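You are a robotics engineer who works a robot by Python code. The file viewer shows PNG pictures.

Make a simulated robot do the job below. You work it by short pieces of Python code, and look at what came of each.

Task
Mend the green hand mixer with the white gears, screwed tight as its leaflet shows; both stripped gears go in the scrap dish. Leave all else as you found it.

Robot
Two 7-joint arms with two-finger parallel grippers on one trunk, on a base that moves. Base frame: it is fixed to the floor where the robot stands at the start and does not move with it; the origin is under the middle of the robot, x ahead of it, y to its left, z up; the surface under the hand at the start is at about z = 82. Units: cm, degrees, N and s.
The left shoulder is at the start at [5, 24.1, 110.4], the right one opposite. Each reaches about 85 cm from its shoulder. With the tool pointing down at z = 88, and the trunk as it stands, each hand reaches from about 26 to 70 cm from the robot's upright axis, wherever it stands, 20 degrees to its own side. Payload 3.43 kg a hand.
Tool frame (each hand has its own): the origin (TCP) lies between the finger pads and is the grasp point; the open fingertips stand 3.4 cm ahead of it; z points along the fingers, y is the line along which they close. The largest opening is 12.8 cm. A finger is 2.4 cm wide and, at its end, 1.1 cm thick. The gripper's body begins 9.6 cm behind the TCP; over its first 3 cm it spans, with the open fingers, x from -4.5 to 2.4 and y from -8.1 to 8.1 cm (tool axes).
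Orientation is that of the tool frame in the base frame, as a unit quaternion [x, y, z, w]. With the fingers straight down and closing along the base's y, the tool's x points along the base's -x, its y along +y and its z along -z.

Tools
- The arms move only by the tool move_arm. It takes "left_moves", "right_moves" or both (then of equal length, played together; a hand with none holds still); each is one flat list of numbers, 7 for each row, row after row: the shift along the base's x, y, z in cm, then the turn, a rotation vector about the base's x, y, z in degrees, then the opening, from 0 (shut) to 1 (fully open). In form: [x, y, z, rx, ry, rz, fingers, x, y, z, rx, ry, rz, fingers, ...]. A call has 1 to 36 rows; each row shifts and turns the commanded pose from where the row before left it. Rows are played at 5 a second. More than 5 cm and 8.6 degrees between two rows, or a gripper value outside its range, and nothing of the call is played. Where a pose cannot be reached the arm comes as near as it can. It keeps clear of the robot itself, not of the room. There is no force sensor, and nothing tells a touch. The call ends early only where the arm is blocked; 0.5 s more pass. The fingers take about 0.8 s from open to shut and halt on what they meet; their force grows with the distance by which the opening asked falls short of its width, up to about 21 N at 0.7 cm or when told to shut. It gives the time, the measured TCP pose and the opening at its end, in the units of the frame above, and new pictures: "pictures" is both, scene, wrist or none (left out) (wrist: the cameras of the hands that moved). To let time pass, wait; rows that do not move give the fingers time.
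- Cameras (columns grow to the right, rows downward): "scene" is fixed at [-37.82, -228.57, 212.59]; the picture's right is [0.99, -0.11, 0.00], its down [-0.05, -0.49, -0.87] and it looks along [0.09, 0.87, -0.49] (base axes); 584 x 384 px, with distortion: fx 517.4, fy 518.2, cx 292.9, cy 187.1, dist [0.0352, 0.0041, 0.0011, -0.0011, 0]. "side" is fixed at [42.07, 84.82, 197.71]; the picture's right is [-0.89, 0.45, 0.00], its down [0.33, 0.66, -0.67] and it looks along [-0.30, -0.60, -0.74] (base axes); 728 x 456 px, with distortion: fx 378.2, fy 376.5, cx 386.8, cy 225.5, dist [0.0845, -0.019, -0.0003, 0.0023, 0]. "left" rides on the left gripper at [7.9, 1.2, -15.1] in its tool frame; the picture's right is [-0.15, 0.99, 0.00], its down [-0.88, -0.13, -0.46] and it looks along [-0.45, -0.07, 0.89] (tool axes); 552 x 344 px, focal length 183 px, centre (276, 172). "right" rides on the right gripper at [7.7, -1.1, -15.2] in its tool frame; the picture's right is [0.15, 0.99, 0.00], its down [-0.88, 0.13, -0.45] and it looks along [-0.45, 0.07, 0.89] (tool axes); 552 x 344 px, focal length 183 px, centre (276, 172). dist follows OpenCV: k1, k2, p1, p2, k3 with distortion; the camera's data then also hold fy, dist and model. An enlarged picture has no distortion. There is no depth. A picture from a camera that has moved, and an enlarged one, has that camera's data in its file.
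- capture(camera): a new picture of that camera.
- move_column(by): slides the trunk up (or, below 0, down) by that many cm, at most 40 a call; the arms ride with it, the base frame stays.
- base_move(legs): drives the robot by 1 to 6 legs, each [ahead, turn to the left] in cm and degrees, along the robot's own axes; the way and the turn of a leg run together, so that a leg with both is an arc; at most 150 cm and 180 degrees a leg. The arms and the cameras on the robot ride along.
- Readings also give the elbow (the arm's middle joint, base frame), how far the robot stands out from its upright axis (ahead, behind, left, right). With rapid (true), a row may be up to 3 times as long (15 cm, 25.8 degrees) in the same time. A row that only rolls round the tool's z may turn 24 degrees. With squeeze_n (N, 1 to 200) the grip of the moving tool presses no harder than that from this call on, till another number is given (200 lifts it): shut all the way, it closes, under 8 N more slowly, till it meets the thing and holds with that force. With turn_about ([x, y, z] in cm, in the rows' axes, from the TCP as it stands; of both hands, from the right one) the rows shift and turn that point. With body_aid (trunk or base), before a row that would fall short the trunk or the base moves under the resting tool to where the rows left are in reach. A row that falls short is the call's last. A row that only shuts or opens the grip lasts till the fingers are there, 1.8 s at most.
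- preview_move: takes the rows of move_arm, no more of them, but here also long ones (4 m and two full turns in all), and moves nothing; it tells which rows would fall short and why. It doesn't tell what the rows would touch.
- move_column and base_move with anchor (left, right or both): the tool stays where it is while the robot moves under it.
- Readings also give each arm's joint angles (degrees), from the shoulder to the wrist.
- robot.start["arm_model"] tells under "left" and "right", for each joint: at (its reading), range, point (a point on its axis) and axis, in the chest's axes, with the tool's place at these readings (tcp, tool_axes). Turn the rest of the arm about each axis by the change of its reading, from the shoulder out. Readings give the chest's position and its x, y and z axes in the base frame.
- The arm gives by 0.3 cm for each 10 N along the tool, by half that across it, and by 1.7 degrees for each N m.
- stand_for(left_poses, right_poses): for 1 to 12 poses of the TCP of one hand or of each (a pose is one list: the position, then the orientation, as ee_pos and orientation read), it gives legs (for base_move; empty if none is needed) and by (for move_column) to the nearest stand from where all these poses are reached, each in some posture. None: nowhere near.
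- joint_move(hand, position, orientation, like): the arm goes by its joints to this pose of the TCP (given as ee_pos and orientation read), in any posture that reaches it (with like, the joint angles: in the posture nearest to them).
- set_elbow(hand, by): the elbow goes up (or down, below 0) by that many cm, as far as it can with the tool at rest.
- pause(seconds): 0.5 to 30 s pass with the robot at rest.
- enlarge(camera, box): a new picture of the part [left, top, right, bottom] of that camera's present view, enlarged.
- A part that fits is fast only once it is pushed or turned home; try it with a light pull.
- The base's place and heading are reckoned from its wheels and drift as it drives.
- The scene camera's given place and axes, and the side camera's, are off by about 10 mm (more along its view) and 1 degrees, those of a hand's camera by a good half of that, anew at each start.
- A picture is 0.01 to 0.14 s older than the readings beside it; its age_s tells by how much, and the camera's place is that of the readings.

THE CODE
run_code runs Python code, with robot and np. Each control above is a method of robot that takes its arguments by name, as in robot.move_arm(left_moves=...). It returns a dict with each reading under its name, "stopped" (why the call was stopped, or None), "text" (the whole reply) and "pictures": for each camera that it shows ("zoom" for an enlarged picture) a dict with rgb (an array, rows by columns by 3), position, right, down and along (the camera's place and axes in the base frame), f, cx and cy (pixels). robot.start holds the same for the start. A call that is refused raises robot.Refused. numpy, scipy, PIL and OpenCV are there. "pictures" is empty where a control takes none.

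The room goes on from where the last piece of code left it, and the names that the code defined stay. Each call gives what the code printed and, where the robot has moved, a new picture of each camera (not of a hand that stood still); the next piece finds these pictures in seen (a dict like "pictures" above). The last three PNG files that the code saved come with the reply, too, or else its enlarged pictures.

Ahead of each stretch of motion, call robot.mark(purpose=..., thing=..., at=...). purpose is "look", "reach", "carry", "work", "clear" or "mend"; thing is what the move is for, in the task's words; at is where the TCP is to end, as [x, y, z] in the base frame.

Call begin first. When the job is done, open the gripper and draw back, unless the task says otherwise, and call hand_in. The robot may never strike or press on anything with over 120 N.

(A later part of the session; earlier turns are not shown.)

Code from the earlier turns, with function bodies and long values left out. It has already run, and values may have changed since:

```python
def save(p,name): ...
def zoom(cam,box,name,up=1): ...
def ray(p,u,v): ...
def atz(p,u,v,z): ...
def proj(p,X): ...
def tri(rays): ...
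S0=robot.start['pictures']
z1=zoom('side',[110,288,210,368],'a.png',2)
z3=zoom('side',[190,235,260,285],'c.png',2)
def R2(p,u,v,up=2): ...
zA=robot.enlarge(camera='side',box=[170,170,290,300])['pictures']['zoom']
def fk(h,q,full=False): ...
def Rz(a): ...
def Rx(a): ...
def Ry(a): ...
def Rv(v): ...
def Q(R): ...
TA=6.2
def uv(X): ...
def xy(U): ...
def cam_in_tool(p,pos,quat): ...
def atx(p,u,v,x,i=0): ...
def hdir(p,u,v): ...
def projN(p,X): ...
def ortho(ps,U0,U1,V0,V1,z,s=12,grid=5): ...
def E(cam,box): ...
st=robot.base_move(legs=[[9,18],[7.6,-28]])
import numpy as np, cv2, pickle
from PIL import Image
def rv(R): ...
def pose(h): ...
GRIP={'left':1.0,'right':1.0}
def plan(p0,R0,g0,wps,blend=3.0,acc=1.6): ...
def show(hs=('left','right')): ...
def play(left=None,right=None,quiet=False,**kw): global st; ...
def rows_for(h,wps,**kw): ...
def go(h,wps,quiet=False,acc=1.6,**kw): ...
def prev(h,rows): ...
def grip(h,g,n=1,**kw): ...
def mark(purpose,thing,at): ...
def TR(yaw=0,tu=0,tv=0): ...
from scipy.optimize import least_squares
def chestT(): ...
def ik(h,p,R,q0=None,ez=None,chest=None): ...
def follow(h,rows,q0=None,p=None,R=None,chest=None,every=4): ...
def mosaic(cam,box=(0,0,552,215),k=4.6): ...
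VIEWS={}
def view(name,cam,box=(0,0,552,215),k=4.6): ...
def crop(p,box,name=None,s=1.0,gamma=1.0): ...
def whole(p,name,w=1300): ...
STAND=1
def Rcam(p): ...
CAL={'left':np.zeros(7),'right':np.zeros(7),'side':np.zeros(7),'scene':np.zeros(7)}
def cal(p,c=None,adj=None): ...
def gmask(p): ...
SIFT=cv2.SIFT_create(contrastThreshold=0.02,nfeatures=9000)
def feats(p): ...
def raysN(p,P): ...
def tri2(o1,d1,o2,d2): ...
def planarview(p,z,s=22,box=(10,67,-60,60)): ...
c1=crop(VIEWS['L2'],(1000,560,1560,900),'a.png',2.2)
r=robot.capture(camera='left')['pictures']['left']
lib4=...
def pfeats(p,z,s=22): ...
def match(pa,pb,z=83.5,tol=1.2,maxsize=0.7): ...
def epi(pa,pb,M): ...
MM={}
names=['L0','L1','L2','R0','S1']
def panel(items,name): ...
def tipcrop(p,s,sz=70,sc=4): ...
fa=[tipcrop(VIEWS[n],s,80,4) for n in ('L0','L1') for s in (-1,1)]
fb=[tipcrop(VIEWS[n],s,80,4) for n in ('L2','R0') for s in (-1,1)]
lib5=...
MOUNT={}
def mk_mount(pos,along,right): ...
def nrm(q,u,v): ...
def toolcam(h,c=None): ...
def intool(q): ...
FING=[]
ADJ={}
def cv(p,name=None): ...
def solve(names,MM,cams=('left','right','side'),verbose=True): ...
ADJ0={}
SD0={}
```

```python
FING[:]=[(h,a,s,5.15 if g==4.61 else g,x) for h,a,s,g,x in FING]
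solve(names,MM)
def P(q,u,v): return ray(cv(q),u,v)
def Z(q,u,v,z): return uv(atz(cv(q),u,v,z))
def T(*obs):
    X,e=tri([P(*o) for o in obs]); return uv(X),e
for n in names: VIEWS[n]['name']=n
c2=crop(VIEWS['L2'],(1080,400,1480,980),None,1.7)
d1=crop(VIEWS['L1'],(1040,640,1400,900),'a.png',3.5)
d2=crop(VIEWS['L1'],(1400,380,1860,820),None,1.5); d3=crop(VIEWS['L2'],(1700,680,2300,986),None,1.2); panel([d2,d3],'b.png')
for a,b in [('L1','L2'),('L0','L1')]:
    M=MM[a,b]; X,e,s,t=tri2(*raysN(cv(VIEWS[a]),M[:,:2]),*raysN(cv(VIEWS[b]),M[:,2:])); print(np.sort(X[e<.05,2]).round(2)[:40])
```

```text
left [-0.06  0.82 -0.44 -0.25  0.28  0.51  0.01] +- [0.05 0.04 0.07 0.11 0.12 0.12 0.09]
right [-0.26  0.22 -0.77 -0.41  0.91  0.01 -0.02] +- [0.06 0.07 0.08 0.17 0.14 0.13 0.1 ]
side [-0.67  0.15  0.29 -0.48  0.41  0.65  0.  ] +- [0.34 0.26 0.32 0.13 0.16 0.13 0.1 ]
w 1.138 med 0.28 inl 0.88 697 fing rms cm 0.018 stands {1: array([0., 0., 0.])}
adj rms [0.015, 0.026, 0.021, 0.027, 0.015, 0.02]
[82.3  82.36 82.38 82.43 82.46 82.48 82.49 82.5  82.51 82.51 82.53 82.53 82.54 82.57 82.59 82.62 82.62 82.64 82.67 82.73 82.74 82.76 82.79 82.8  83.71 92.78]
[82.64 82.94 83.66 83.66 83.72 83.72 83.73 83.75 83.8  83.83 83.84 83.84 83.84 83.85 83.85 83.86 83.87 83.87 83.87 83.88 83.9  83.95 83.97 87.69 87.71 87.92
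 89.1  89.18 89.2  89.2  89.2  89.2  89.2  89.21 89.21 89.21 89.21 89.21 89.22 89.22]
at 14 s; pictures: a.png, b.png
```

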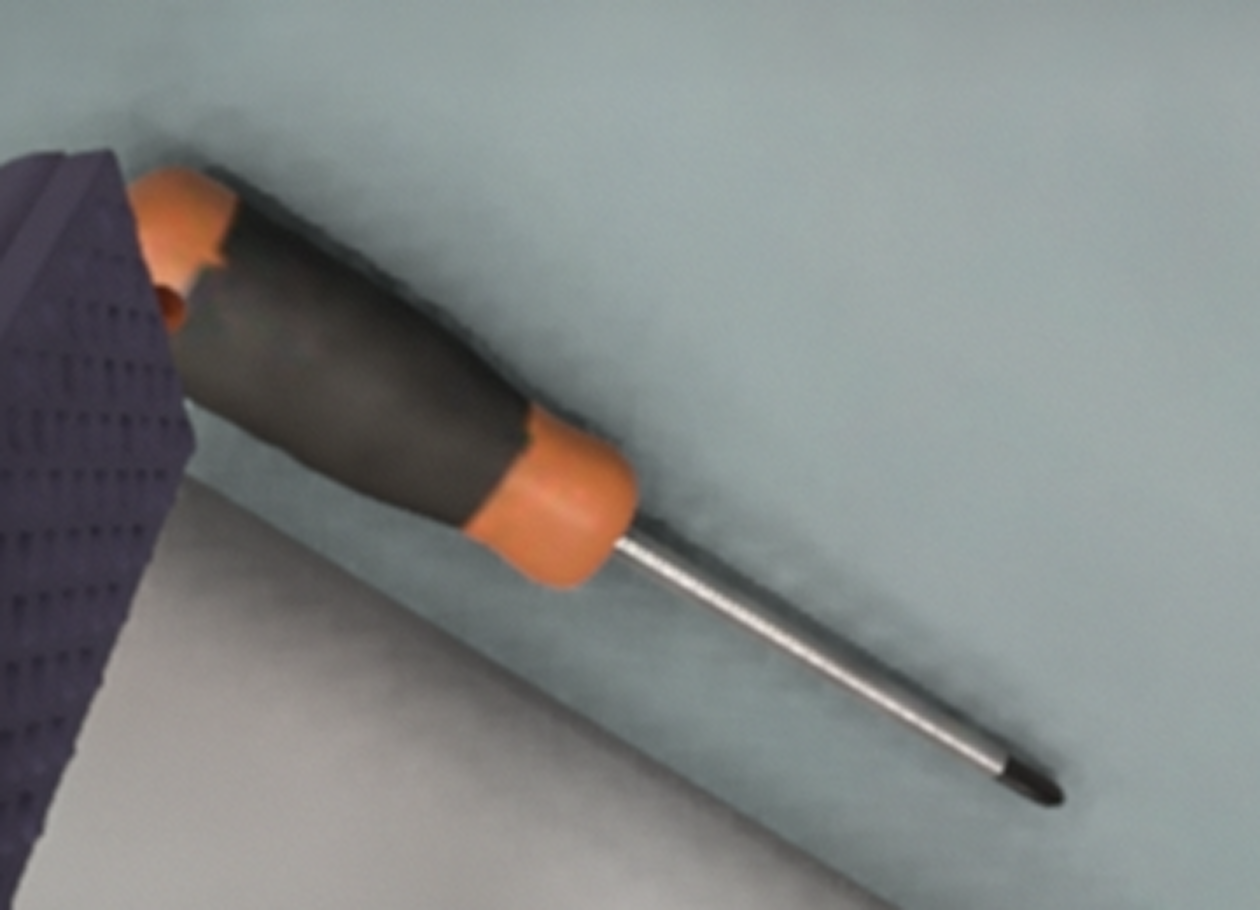

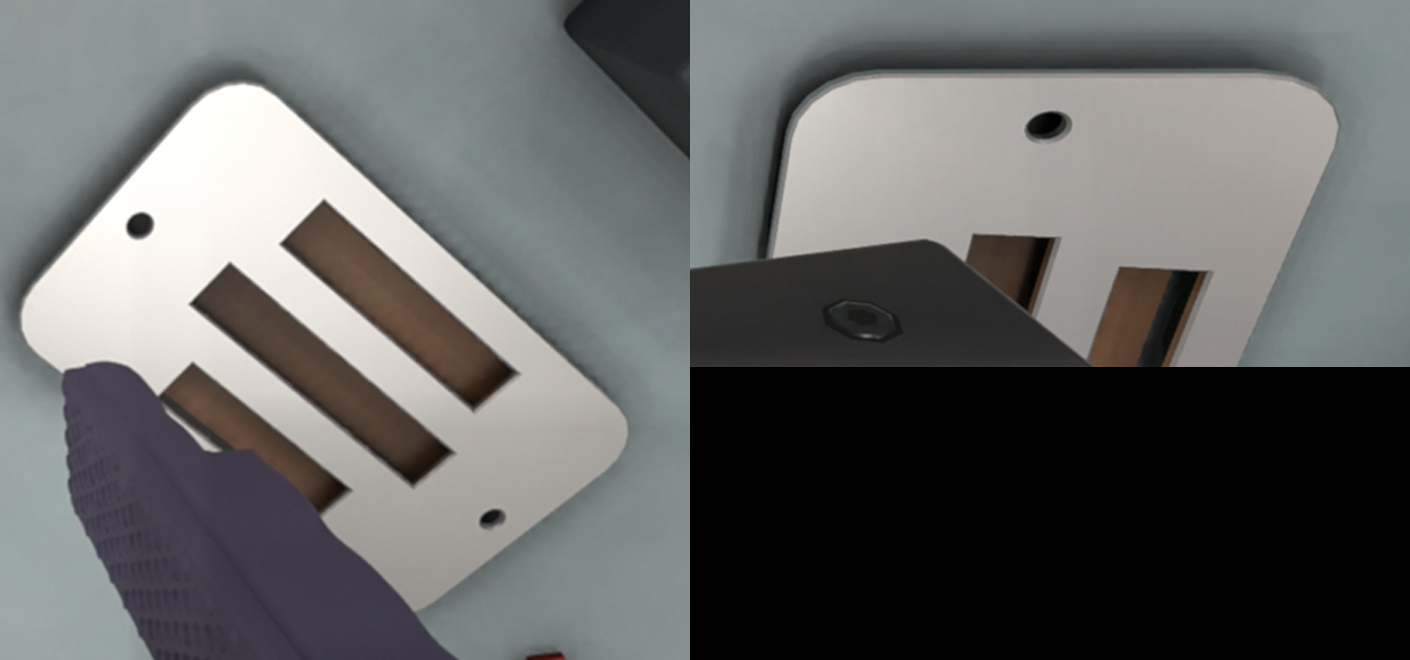

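```python
def plane(q,a,b):
    o,d1=P(q,*a);_,d2=P(q,*b); n=np.cross(d1,d2); n/=np.linalg.norm(n); return n,n@o
def onplane(pl,q,u,v):
    o,d=P(q,u,v); return o+d*(pl[1]-pl[0]@o)/(pl[0]@d)
pl=plane(d1,(620,543),(1002,768))
A=onplane(pl,c2,336,580);B=onplane(pl,c2,383,877); print('shaft',uv(A),uv(B),'tip',T((d1,1062,802),(c2,391,921)))
ax=(B-A)/np.linalg.norm(B-A); print(Rz(-TA)@ax)
def along_axis(q,u,v,A,ax):
    o,d=P(q,u,v); X,e,s,t=tri2(A,ax[None],o,d[None]); return s[0],e[0]
for n,(u,v) in dict(tip=(391,921),endsil=(252,52),hole=(244,152),L1=(166,125),R1=(346,115),L2=(187,235),R2=(361,210),L3=(207,335),R3=(373,315),L4=(228,405),R4=(374,390),L5=(258,482),R5=(371,465),L6=(263,545),R6=(385,525)).items():
    print(n,np.round(along_axis(c2,u,v,A,ax),2))
pl=plane(d1,(187,475),(890,905)); print('back edge',uv(onplane(pl,c2,46,0)),uv(onplane(pl,c2,246,958)))
print('plate hole',T((d2,140,225),(d3,1048-690,127)))
```

```text
shaft [61.09 21.6  83.27] [61.38 30.05 82.44] tip (array([61.43, 31.58, 82.24]), [0.008, 0.008])
[ 0.03  0.99 -0.1 ]
tip [10.    0.03]
endsil [-10.6    0.01]
hole [-8.98  0.43]
L1 [-9.68  1.7 ]
R1 [-9.34  1.45]
L2 [-7.73  1.7 ]
R2 [-7.66  1.51]
L3 [-5.81  1.69]
R3 [-5.66  1.48]
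L4 [-4.34  1.55]
R4 [-4.15  1.32]
L5 [-2.58  1.25]
R5 [-2.55  1.06]
L6 [-1.15  1.39]
R6 [-1.15  1.18]
back edge [65.54  9.81 82.13] [65.75 33.38 82.04]
plate hole (array([39.46, 23.35, 82.88]), [0.001, 0.001])
at 14 s; pictures: none, as the robot has not moved
```

```python
lib6=r'''
CMD={}
def toolfromcam(q):
    q=cv(q); p,R,s=toolcam(q['cam']); Rt=Rcam(q)@R.T; return np.array(q['position'])-Rt@p,Rt
def show(hs=('left','right')):
    for h in hs:
        p,R=pose(h); c,C=CMD[h]
        print(h,'cmd',uv(c),'read-cmd',Rz(-TA)@(p-c),Rz(-TA)@rv(R@C.T),'gap',st[h+'_finger_gap'],'q',np.round(st[h+'_joint angles']).astype(int).tolist(),'elb',uv(st[h+'_elbow']).round(0))
    print('t',st['time_s'],'chest',uv(st['chest position']),'STOPPED: '+str(st['stopped']) if st['stopped'] else '')
def play(left=None,right=None,quiet=False,**kw):
    global st
    d={h:np.array(r,float).reshape(-1,7) for h,r in (('left',left),('right',right)) if r is not None}
    N=max(len(r) for r in d.values())
    for h in d:
        if len(d[h])<N: d[h]=np.vstack([d[h],np.tile(np.r_[np.zeros(6),d[h][-1,6]],(N-len(d[h]),1))])
    for a in range(0,N,36):
        args={h+'_moves':[round(float(x),4) for x in d[h][a:a+36].ravel()] for h in d}
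        st=robot.move_arm(**args,pictures='none',**kw)
        for h in d:
            GRIP[h]=float(d[h][a:a+36][-1,6]); p,R=CMD[h]
            for r in d[h][a:a+36]: p=p+r[:3]; R=Rv(r[3:6])@R
            CMD[h]=(p,R)
        if st['stopped'] or 'short' in st['text']:
            print('!!',st['text']); show(tuple(d))
            for h in d: CMD[h]=pose(h)
            raise RuntimeError('stopped')
    if not quiet: show(tuple(d))
def rows_for(h,wps,start=None,**kw):
    p,R=start or CMD[h]; rows=plan(p,R,GRIP[h],wps,**kw)
    # the opening changes in one step, at the start of the leg that asks for it
    g=rows[:,6].copy(); lv=[GRIP[h]]+[w['g'] for w in wps if 'g' in w]; lv=[x for i,x in enumerate(lv) if i==0 or abs(x-lv[i-1])>1e-6]; k=0
    for i in range(len(rows)):
        if k+1<len(lv):
            if k==0: moved=abs(g[i]-lv[0])>1e-4
            else: moved=(g[i]-g[i-1])*(lv[k+1]-lv[k])>1e-5
            if moved: k+=1
        rows[i,6]=lv[k]
    rows[-1,6]=lv[-1]
    return rows
def view(name,cam,box=(0,0,552,215),k=4.6):
    VIEWS[name]=mosaic(cam,box,k); VIEWS[name]['name']=name
    if cam in CMD: VIEWS[name]['cmd']=CMD[cam]
    return VIEWS[name]
def GW(w): return w/12.8
'''
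open('/workdir/lib6.py','w').write(lib6); exec(lib6)
CMD['left']=toolfromcam(VIEWS['L2']); CMD['right']=toolfromcam(VIEWS['R0']); show()
SD_A,SD_AX=A.copy(),ax.copy()
G=A-5.7*ax+xy([0.08,0,-0.07])-xy([0,0,0]); print(uv(G))
xt=-ax; yt=np.cross(Rz(TA)@np.array([np.sin(np.radians(18)),0,-np.cos(np.radians(18))]),xt); yt/=np.linalg.norm(yt); zt_=np.cross(xt,yt)
Rg=np.stack([xt,yt,zt_],1); pg=G-(3.4-0.55)*zt_
print(Rz(-TA)@Rg, uv(pg), ik('left',pg,Rg))
for s in (-1,1):
  for x in (-1.15,1.15): print(uv(pg+Rg@np.array([x,s*(2.1+1.1),3.4])))
rows=rows_for('left',[dict(p=pg-3.5*zt_,R=Rg,g=GW(4.2),v=2.5),dict(p=pg,v=1)]); prev('left',rows); print(rows)
```

```text
left cmd [57.32 16.65 94.47] read-cmd [0.23 0.06 0.02] [-0.02  0.11 -0.04] gap 5.15 q [94, 26, -112, 55, 93, -62, 132] elb [ 26.  33. 124.]
right cmd [ 20.28 -23.69 122.41] read-cmd [-0.13  0.03  0.14] [-0.16 -0.07  0.14] gap 12.82 q [112, 44, -75, 102, -65, 115, -113] elb [  4. -45. 133.]
t 14.4 chest [-14.19   3.64 122.97] 
[60.97 15.93 83.76]
[[-0.03 -0.95  0.31]
 [-0.99  0.   -0.1 ]
 [ 0.1  -0.31 -0.95]] [60.1  16.22 86.46] (array([  80.59,   18.67, -106.11,   32.23,   99.4 ,  -53.48,  114.06]), 0.0, array([ 25.86,  28.63, 117.52]), 59.7)
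[64.22 17.01 84.12]
[64.15 14.72 84.34]
[58.14 17.02 82.14]
[58.06 14.73 82.36]
every row is in reach
[[ 0.33  0.02 -0.91 -1.07 -0.14 -0.44  0.33]
 [ 0.7   0.05 -1.93 -2.29 -0.3  -0.93  0.33]
 [ 0.58  0.01 -1.62 -1.57 -0.21 -0.64  0.33]
 [ 0.38 -0.04 -1.1  -0.53 -0.07 -0.22  0.33]
 [ 0.3  -0.06 -0.89 -0.11 -0.01 -0.05  0.33]
 [ 0.28 -0.06 -0.84  0.    0.    0.    0.33]
 [ 0.24 -0.05 -0.72  0.    0.    0.    0.33]]
at 14 s; pictures: scene, side
```

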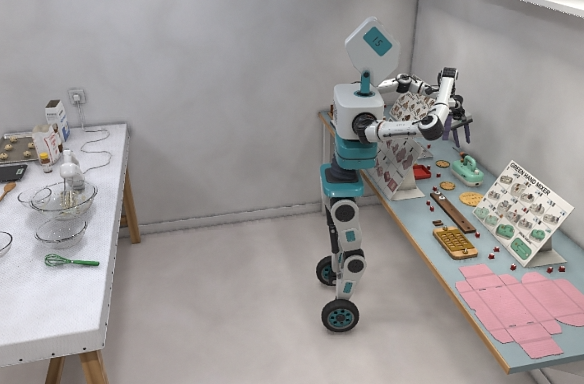

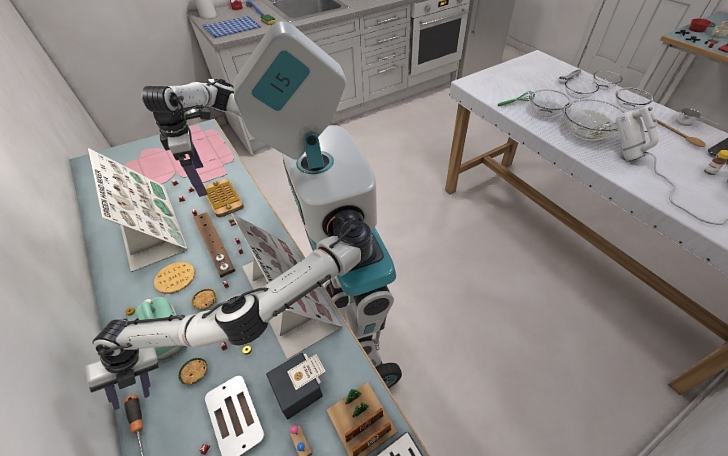

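```python
mark('reach','screwdriver',pg)
play(left=rows)
view('L3','left',(150,20,400,215),4.6); q=whole(VIEWS['L3'],'a.png',1000)
print(uv(toolfromcam(VIEWS['L3'])[0]))
z=zoom('side',[80,340,190,440],'b.png',1.2)
```

```text
left cmd [60.1  16.22 86.46] read-cmd [ 0.08 -0.15 -0.15] [-0.05  0.29  0.11] gap 4.15 q [80, 18, -104, 30, 98, -54, 113] elb [ 26.  28. 117.]
t 16.1 chest [-14.17   3.61 122.97] 
[60.19 16.14 86.37]
b.png 4.65 times; it has an f, cx and cy of its own (873, 543)
at 16 s; pictures: scene, left, side, a.png, b.png
```

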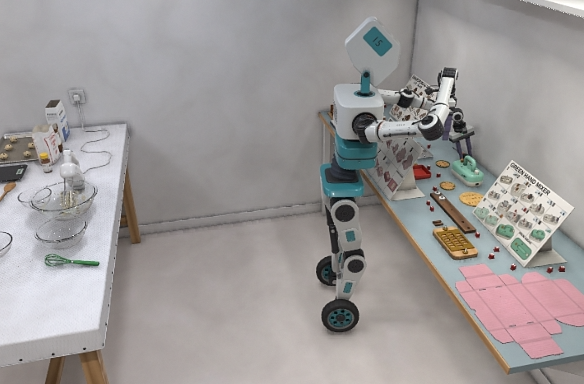

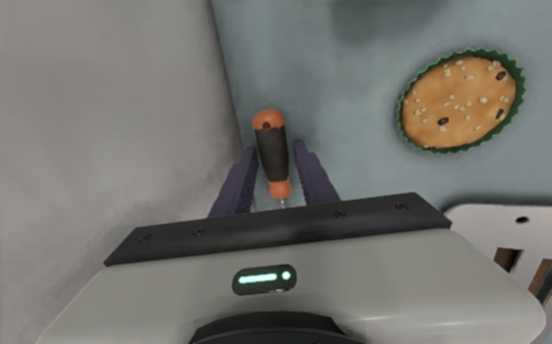

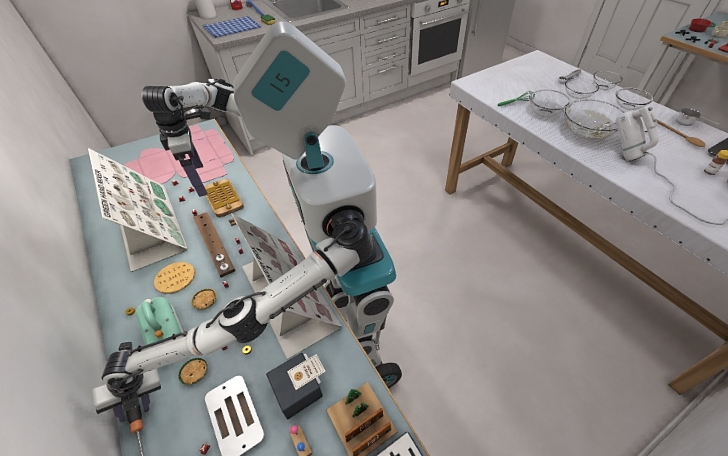

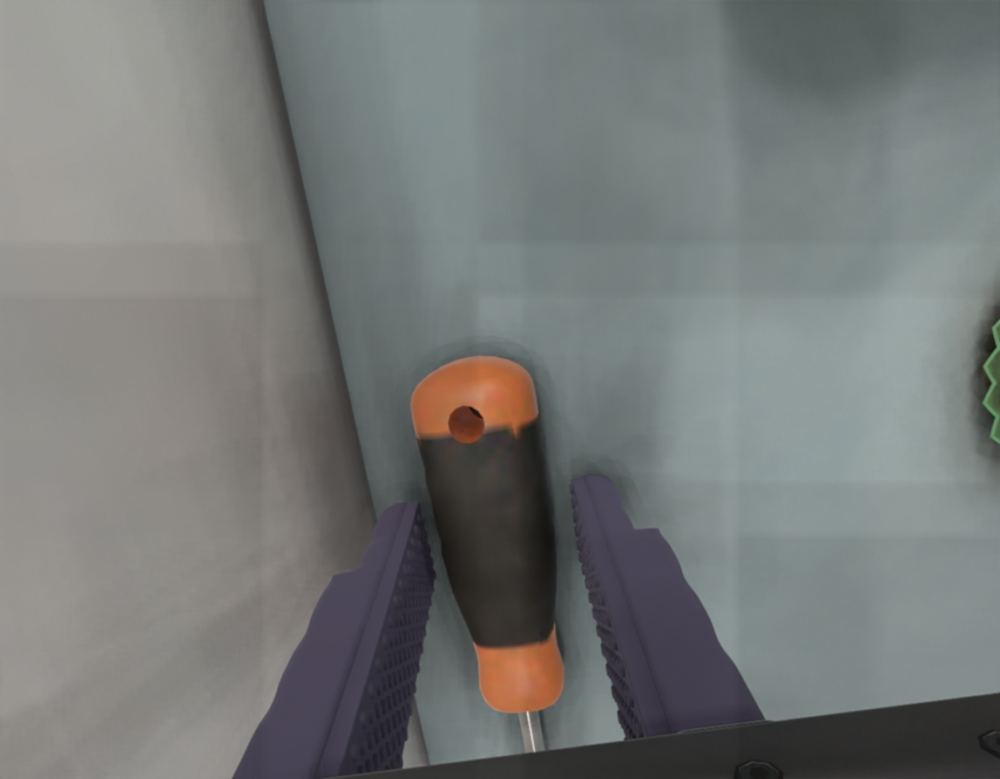

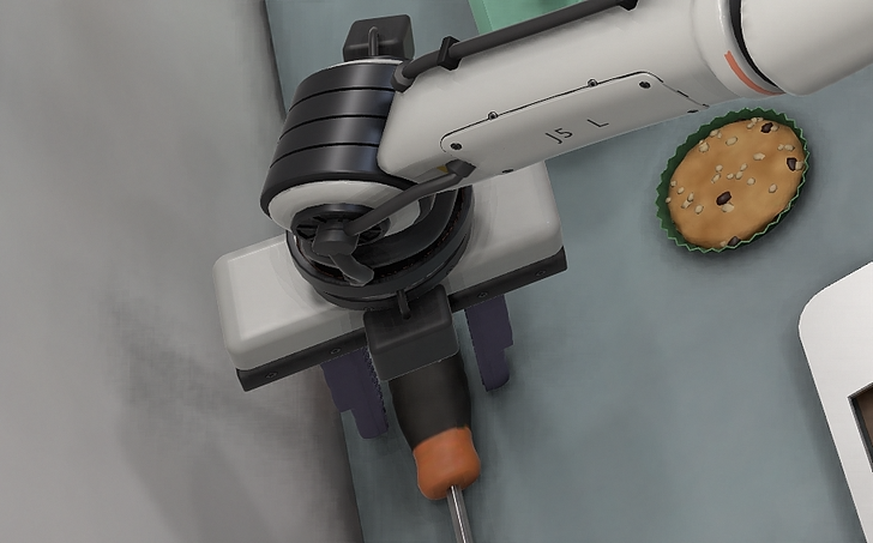

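```python
grip('left',0.0)
PICK=CMD['left']; PICK_BASE=list(st['robot x, y, heading'])
view('L4','left',(215,90,335,215),4.6)
mark('carry','screwdriver',xy([50,20,100]))
go('left',[dict(p=pg-4*zt_,v=2),dict(p=xy([52,19,98]))])
view('L5','left',(0,0,552,215),4.6)
panel([crop(VIEWS['L4'],(0,0,550,570),None,1.2),crop(VIEWS['L5'],(987,413,987+550,413+570),None,1.2)],'a.png')
```

```text
left cmd [60.1  16.22 86.46] read-cmd [ 0.14 -0.09 -0.18] [-0.25  0.21 -0.24] gap 3.23 q [80, 18, -104, 30, 99, -54, 112] elb [ 26.  28. 117.]
t 16.9 chest [-14.19   3.63 122.97] 
left cmd [52. 19. 98.] read-cmd [ 0.03 -0.19 -0.06] [-0.09  0.2  -0.22] gap 3.23 q [101, 42, -111, 79, 92, -61, 137] elb [ 23.  41. 127.]
t 18.8 chest [-14.24   3.63 122.55]
at 19 s; pictures: scene, left, side, a.png
```

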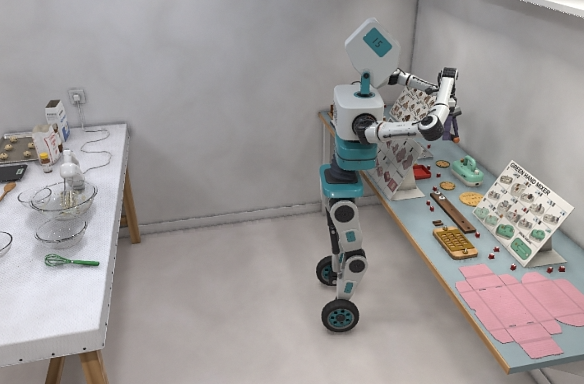

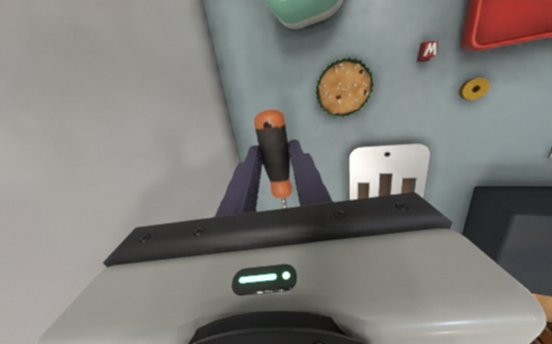

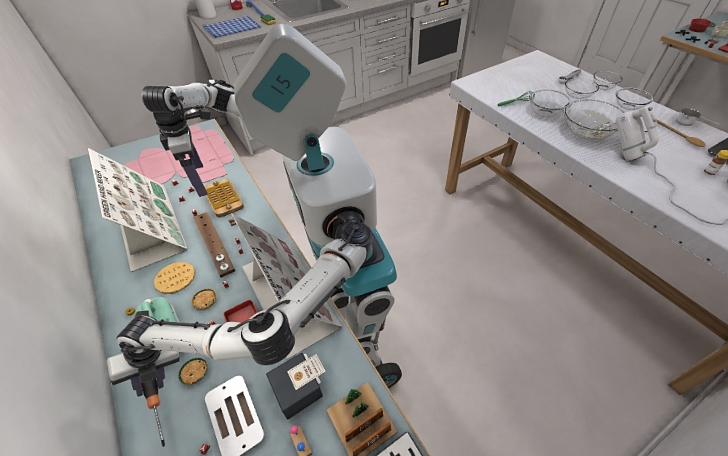

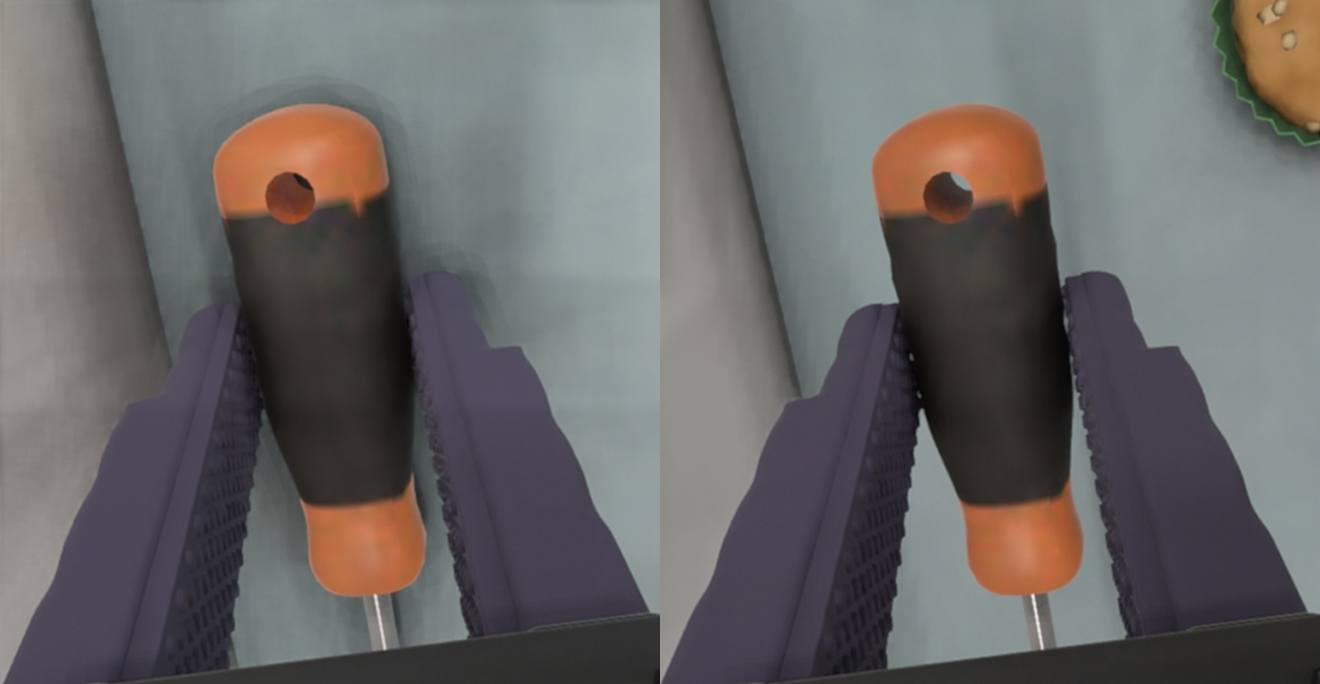

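```python
def addmatches(new,olds,**kw):
    for b in olds:
        if b!=new:
            M=match(VIEWS[b],VIEWS[new],**kw)
            if len(M)>=4: MM[b,new]=M
    print(new,{a:len(M) for (a,b),M in MM.items() if b==new})
w0=whole(VIEWS['L0'],'a.png'); w1=whole(VIEWS['L1'],'b.png')
print('ginger leaflet corner',Z(w0,987,314,82.2),'pink ball',T((w0,973,178),(w1,1069,335)),'label',T((w0,844,185),(w1,1047,186)),T((w0,895,62),(w1,1248,122)))
print('pink top', Z(w0,300,343,108.5),Z(w0,843,134,108.5))
VIEWS['S1']['name']='S1'
S=VIEWS['S1']
def at(p,U,sz,sc=None,out=500):
    c=proj(cv(p),xy(U)); q=cv(p); d=(xy(U)-q['position'])@q['along']; r=sz/2*q['f']/d
    return crop(p,(c[0]-r,c[1]-r,c[0]+r,c[1]+r),None,sc or out/(2*r))
m1=at(VIEWS['L1'],[49,-3,90],22,out=700); m2=at(S,[49,-3,90],22,out=700); panel([m1,m2],'c.png'); print(m1['rgb'].shape)
```

```text
ginger leaflet corner [46.15 51.04 82.2 ] pink ball (array([27.05, 46.38, 87.16]), [0.081, 0.081]) label (array([22.63, 32.24, 89.1 ]), [0.032, 0.032]) (array([13.81, 38.15, 89.27]), [0.011, 0.011])
pink top [ 16.55 -15.66 108.5 ] [ 16.96  25.1  108.5 ]
(699, 701, 3)
at 19 s; pictures: a.png, b.png, c.png
```

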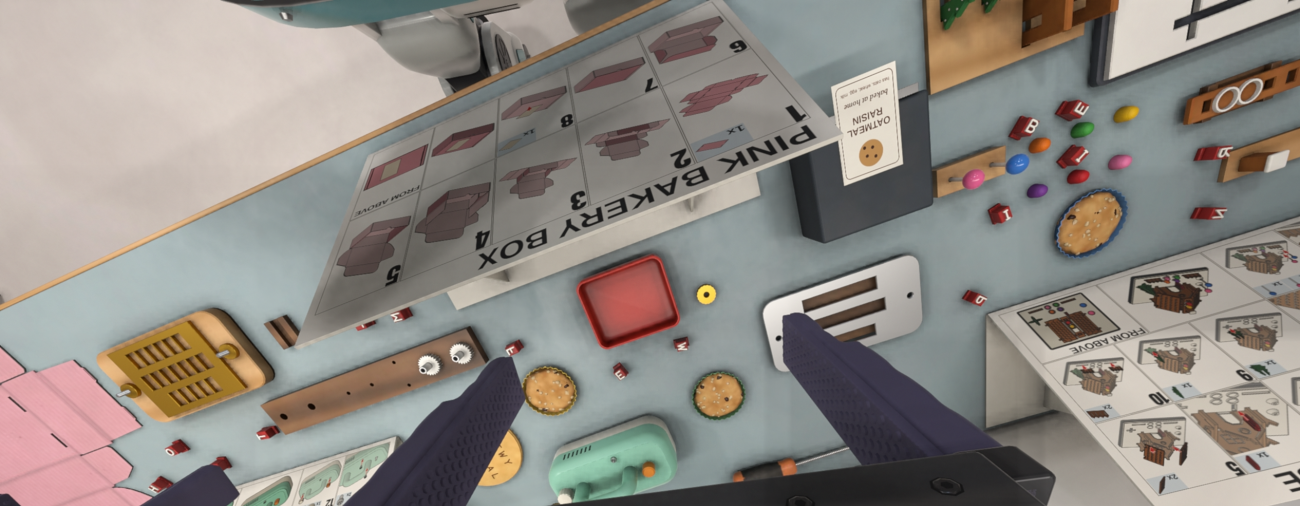

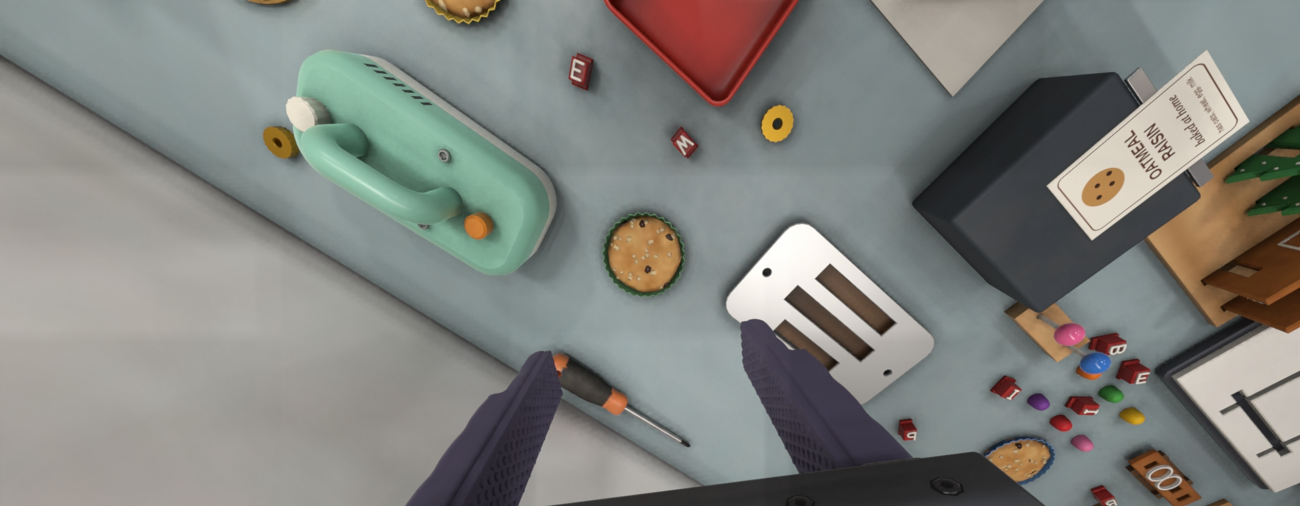

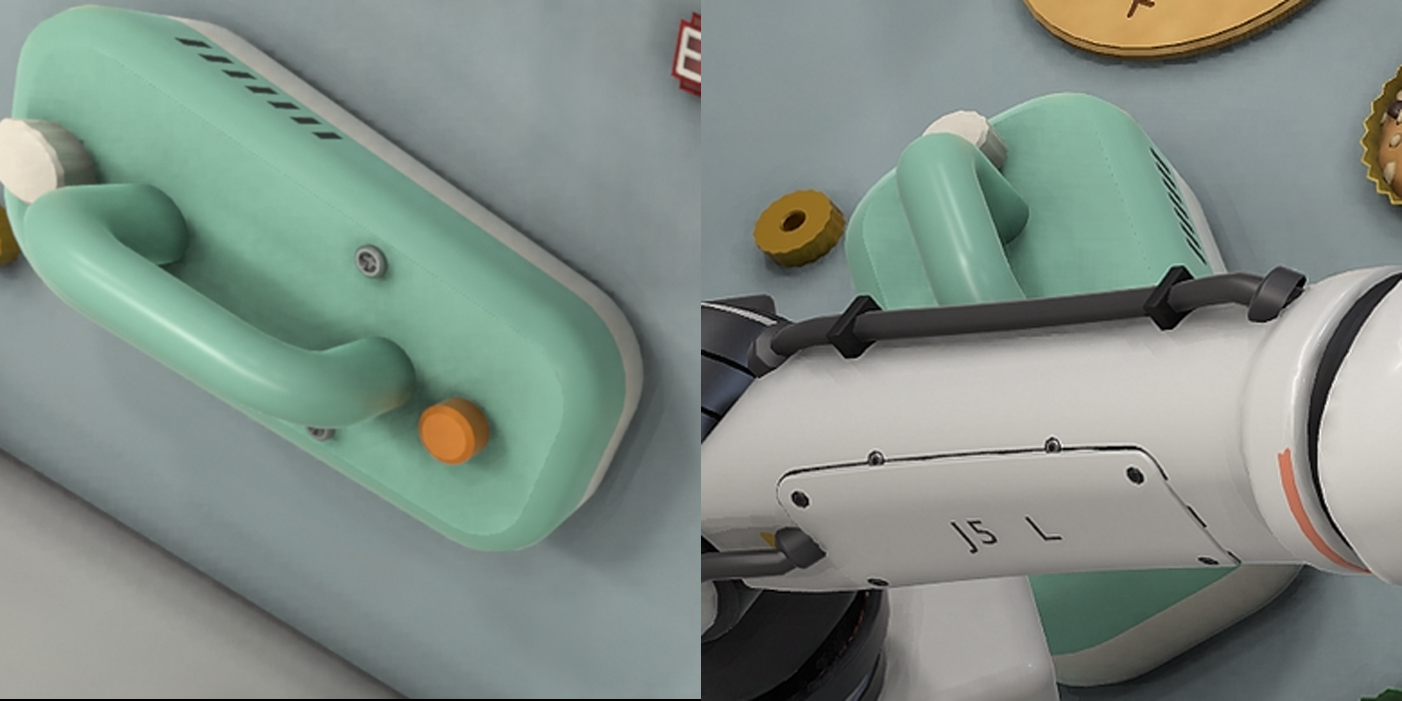

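```python
z1['cam']='side'; z3['cam']='side'; zA['cam']='side'
print('near screw',T((m1,370,262),(z1,793/2,357/2)),'far',Z(z1,572/2,472/2,89.8),'orange',T((m1,447,434),(z1,702/2,507/2)),'white',T((m1,27,160),(z1,586/2,152/2)))
mark('reach','white knob of the green hand mixer',xy([49.5,-12,94]))
st=robot.base_move(legs=[[0,22]]); print(st['text'])
STAND=2
for h in ('left','right'): CMD[h]=pose(h)
show(); print(st['robot x, y, heading'][2]-TA)
```

```text
near screw (array([46.61, -3.65, 89.12]), [0.0, 0.0]) far [52.22 -2.84 89.8 ] orange (array([49.37,  0.59, 90.35]), [0.02, 0.02]) white (array([ 49.61, -12.29,  90.67]), [0.023, 0.023])
time_s: 20.6
left_ee_pos: [66.16, 47.02, 97.99]
left_orientation: [0.842, -0.514, 0.125, -0.106]
left_finger_gap: 3.23
left_joint angles: [100.6, 41.9, -112.0, 78.5, 91.8, -60.4, 137.0]
left_elbow: [29.85, 52.63, 126.77]
right_ee_pos: [58.63, -5.51, 122.51]
right_orientation: [-0.15, 0.989, 0.0, 0.001]
right_finger_gap: 12.82
right_joint angles: [112.5, 43.6, -74.6, 102.2, -65.4, 115.3, -113.4]
right_elbow: [53.83, -31.74, 132.55]
trunk travel left (down, up): [-40.0, 0.1]
robot x, y, heading: [14.93, 2.48, 17.3]
stands out: [65.8, 28.0, 50.5, 50.8]
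chest position: [15.13, 2.14, 122.8]
chest axes: [[0.9545, 0.2982, -0.0001], [-0.2982, 0.9545, -0.0003], [0.0, 0.0003, 1.0]]
left cmd [41.32 42.81 97.99] read-cmd [0. 0. 0.] [0. 0. 0.] gap 3.23 q [101, 42, -112, 78, 92, -60, 137] elb [  6.  52. 127.]
right cmd [ 28.17  -8.6  122.51] read-cmd [0. 0. 0.] [0. 0. 0.] gap 12.82 q [112, 44, -75, 102, -65, 115, -113] elb [ 21. -34. 133.]
t 20.6 chest [-14.25   3.7  122.8 ] 
11.100000000000001
at 21 s; pictures: scene, right, left, side
```

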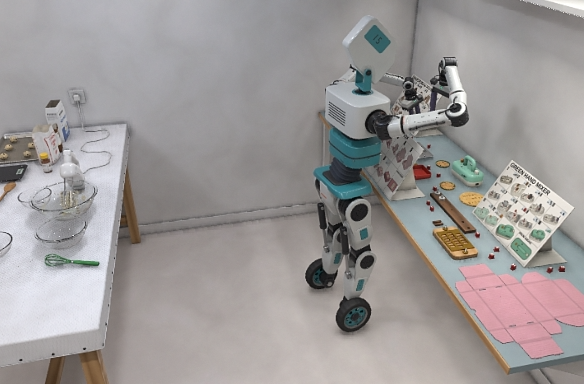

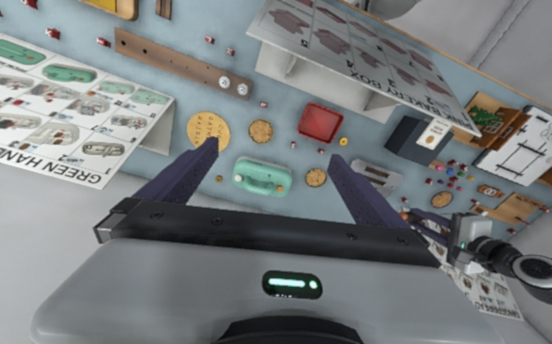

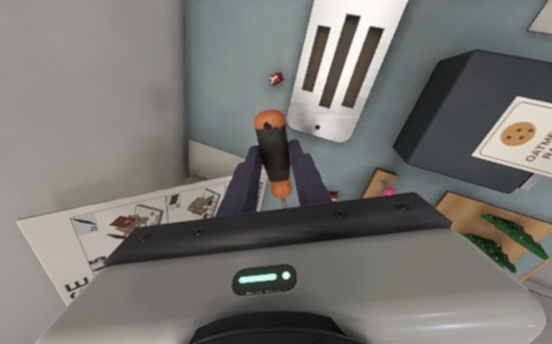

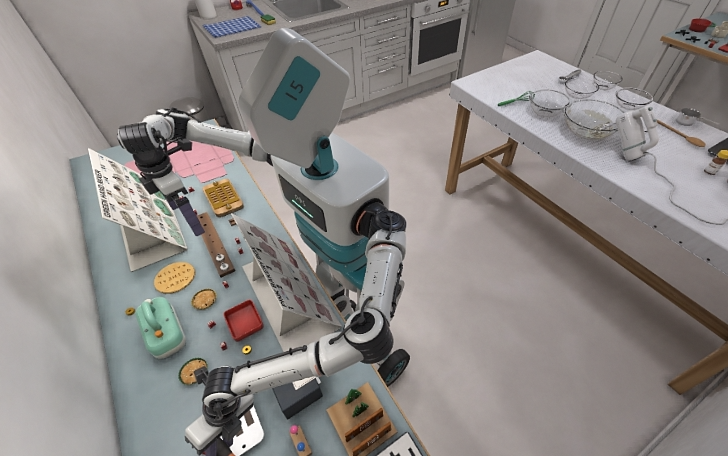

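```python
st=robot.base_move(legs=[[0,7]]); print(st['text'][-260:])
for h in ('left','right'): CMD[h]=pose(h)
show(); print(st['robot x, y, heading'][2]-TA)
c,C=chestT(); print('shoulders',uv(c+C@[5,24.1,0]),uv(c+C@[5,-24.1,0]))
print(ik('right',xy([52.3,-2.4,106.7]),TR(0)))
view('R1','right'); view('L6','left'); view('S2','side',(90,170,330,456),5.5)
whole(VIEWS['R1'],'a.png');
```

```text
9]
chest position: [15.14, 2.12, 122.8]
chest axes: [[0.9483, 0.3172, -0.0001], [-0.3172, 0.9483, 0.0], [0.0001, 0.0001, 1.0]]
stopped in leg 1: the robot was blocked (the scanner: something stands in the base's way); the commanded pose is now the measured one
left cmd [40.45 43.91 97.93] read-cmd [0. 0. 0.] [0. 0. 0.] gap 3.23 q [101, 42, -112, 78, 92, -60, 137] elb [  5.  52. 126.]
right cmd [ 28.31  -7.81 122.47] read-cmd [0. 0. 0.] [0. 0. 0.] gap 12.82 q [112, 44, -75, 102, -65, 115, -113] elb [ 21. -34. 133.]
t 23.0 chest [-14.25   3.68 122.8 ] STOPPED: stopped in leg 1: the robot was blocked (the scanner: something stands in the base's way); the commanded pose is now the measured one
12.3
shoulders [-14.49  28.29 122.8 ] [ -4.23 -18.8  122.8 ]
(array([  97.71,   13.54,  -91.42,   35.42,  -85.96,   96.32, -145.69]), 0.0, array([ 26.55, -17.54, 126.86]), 59.3)
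at 23 s; pictures: scene, right, left, side, a.png
```

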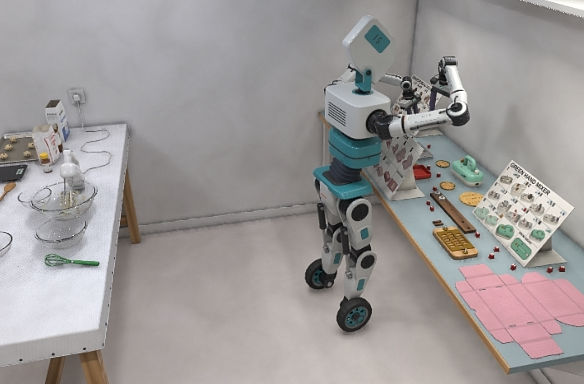

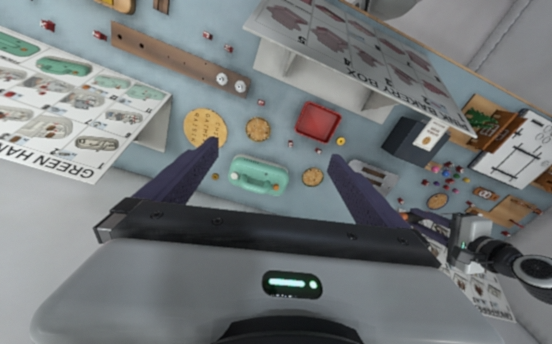

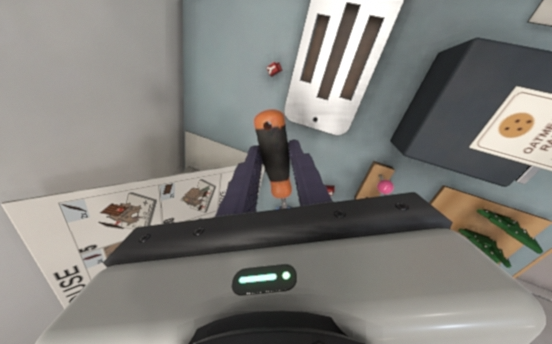

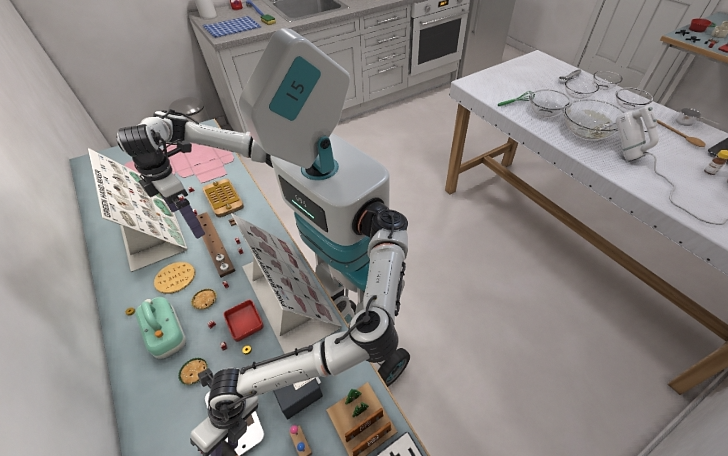

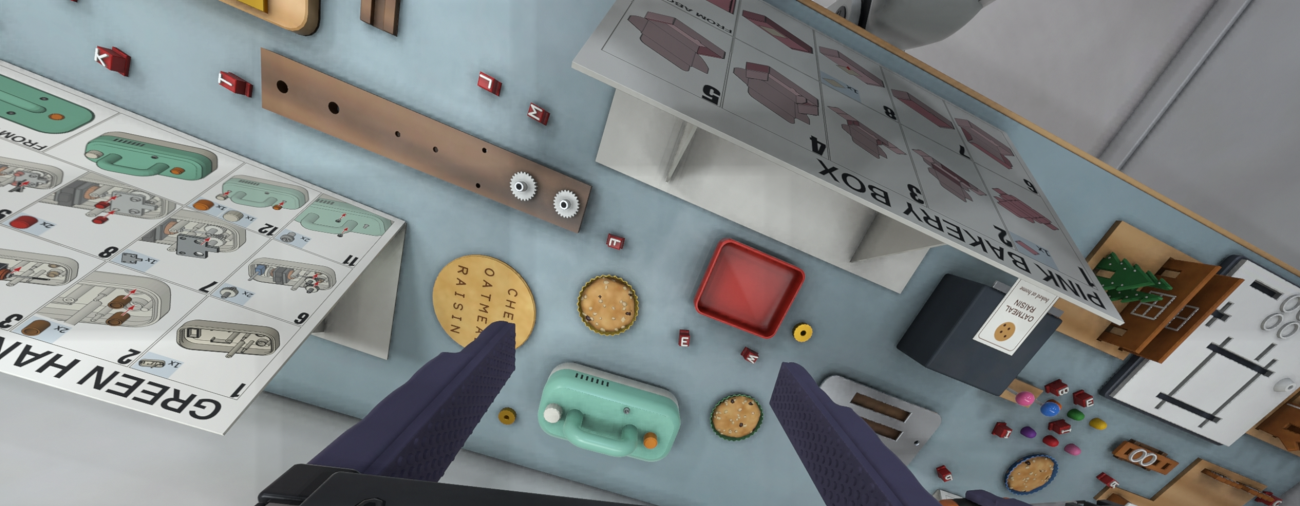

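```python
addmatches('R1',['L0','L1','L2','R0','S1']); addmatches('S2',['L0','L1','L2','R0','R1']); addmatches('L5',['L0','L1','L2','S1','S2','R1']); addmatches('L6',['L0','L1','L5','R1','R0'])
names=['L0','L1','L2','R0','S1','R1','S2','L5','L6']; solve(names,MM)
lf=mosaic('right',(0,25,178,190),6)
def rectify(p,tl,bl,br,s=38):
    q=cv(p); tl,bl,br=xy(tl),xy(bl),xy(br); Wd=np.linalg.norm(br-bl);H=np.linalg.norm(tl-bl)
    a,b=np.meshgrid(np.linspace(0,1,int(Wd*s)),np.linspace(0,1,int(H*s))); X=tl+a[...,None]*(br-bl)+b[...,None]*(bl-tl)
    u,v=projN(q,X); return cv2.remap(p['rgb'],(u-.5).astype(np.float32),(v-.5).astype(np.float32),cv2.INTER_CUBIC)
im=rectify(lf,[51.2,-36,108.3],[35.9,-36,82.2],[35.5,-77,82.2],60); print(im.shape)
Image.fromarray(im[600:1800,0:1500]).save('a.png'); Image.fromarray(im[100:1300,900:2400]).save('b.png')
```

```text
R1 {'L0': 246, 'L1': 113, 'L2': 13, 'R0': 241, 'S1': 97}
S2 {'L0': 77, 'L1': 30, 'L2': 14, 'R0': 61, 'R1': 81}
L5 {'L0': 21, 'L1': 44, 'L2': 48, 'S1': 34, 'S2': 24, 'R1': 15}
L6 {'L0': 22, 'L1': 33, 'R1': 16, 'R0': 4}
left [-0.02  0.82 -0.44 -0.26  0.2   0.49  0.01] +- [0.04 0.04 0.07 0.09 0.1  0.1  0.08]
right [-0.24  0.16 -0.78 -0.58  0.86 -0.01 -0.01] +- [0.05 0.05 0.07 0.11 0.11 0.11 0.09]
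side [ 0.15  0.29  0.39 -0.44  0.06  0.49  0.01] +- [0.24 0.2  0.22 0.08 0.12 0.1  0.1 ]
w 1.139 med 0.31 inl 0.91 1931 fing rms cm 0.018 stands {1: array([-0.01,  0.01,  0.35]), 2: array([-0., -0., -0.])}
adj rms [0.025, 0.034, 0.019, 0.048, 0.029, 0.035]
(1815, 2460, 3)
at 23 s; pictures: a.png, b.png
```

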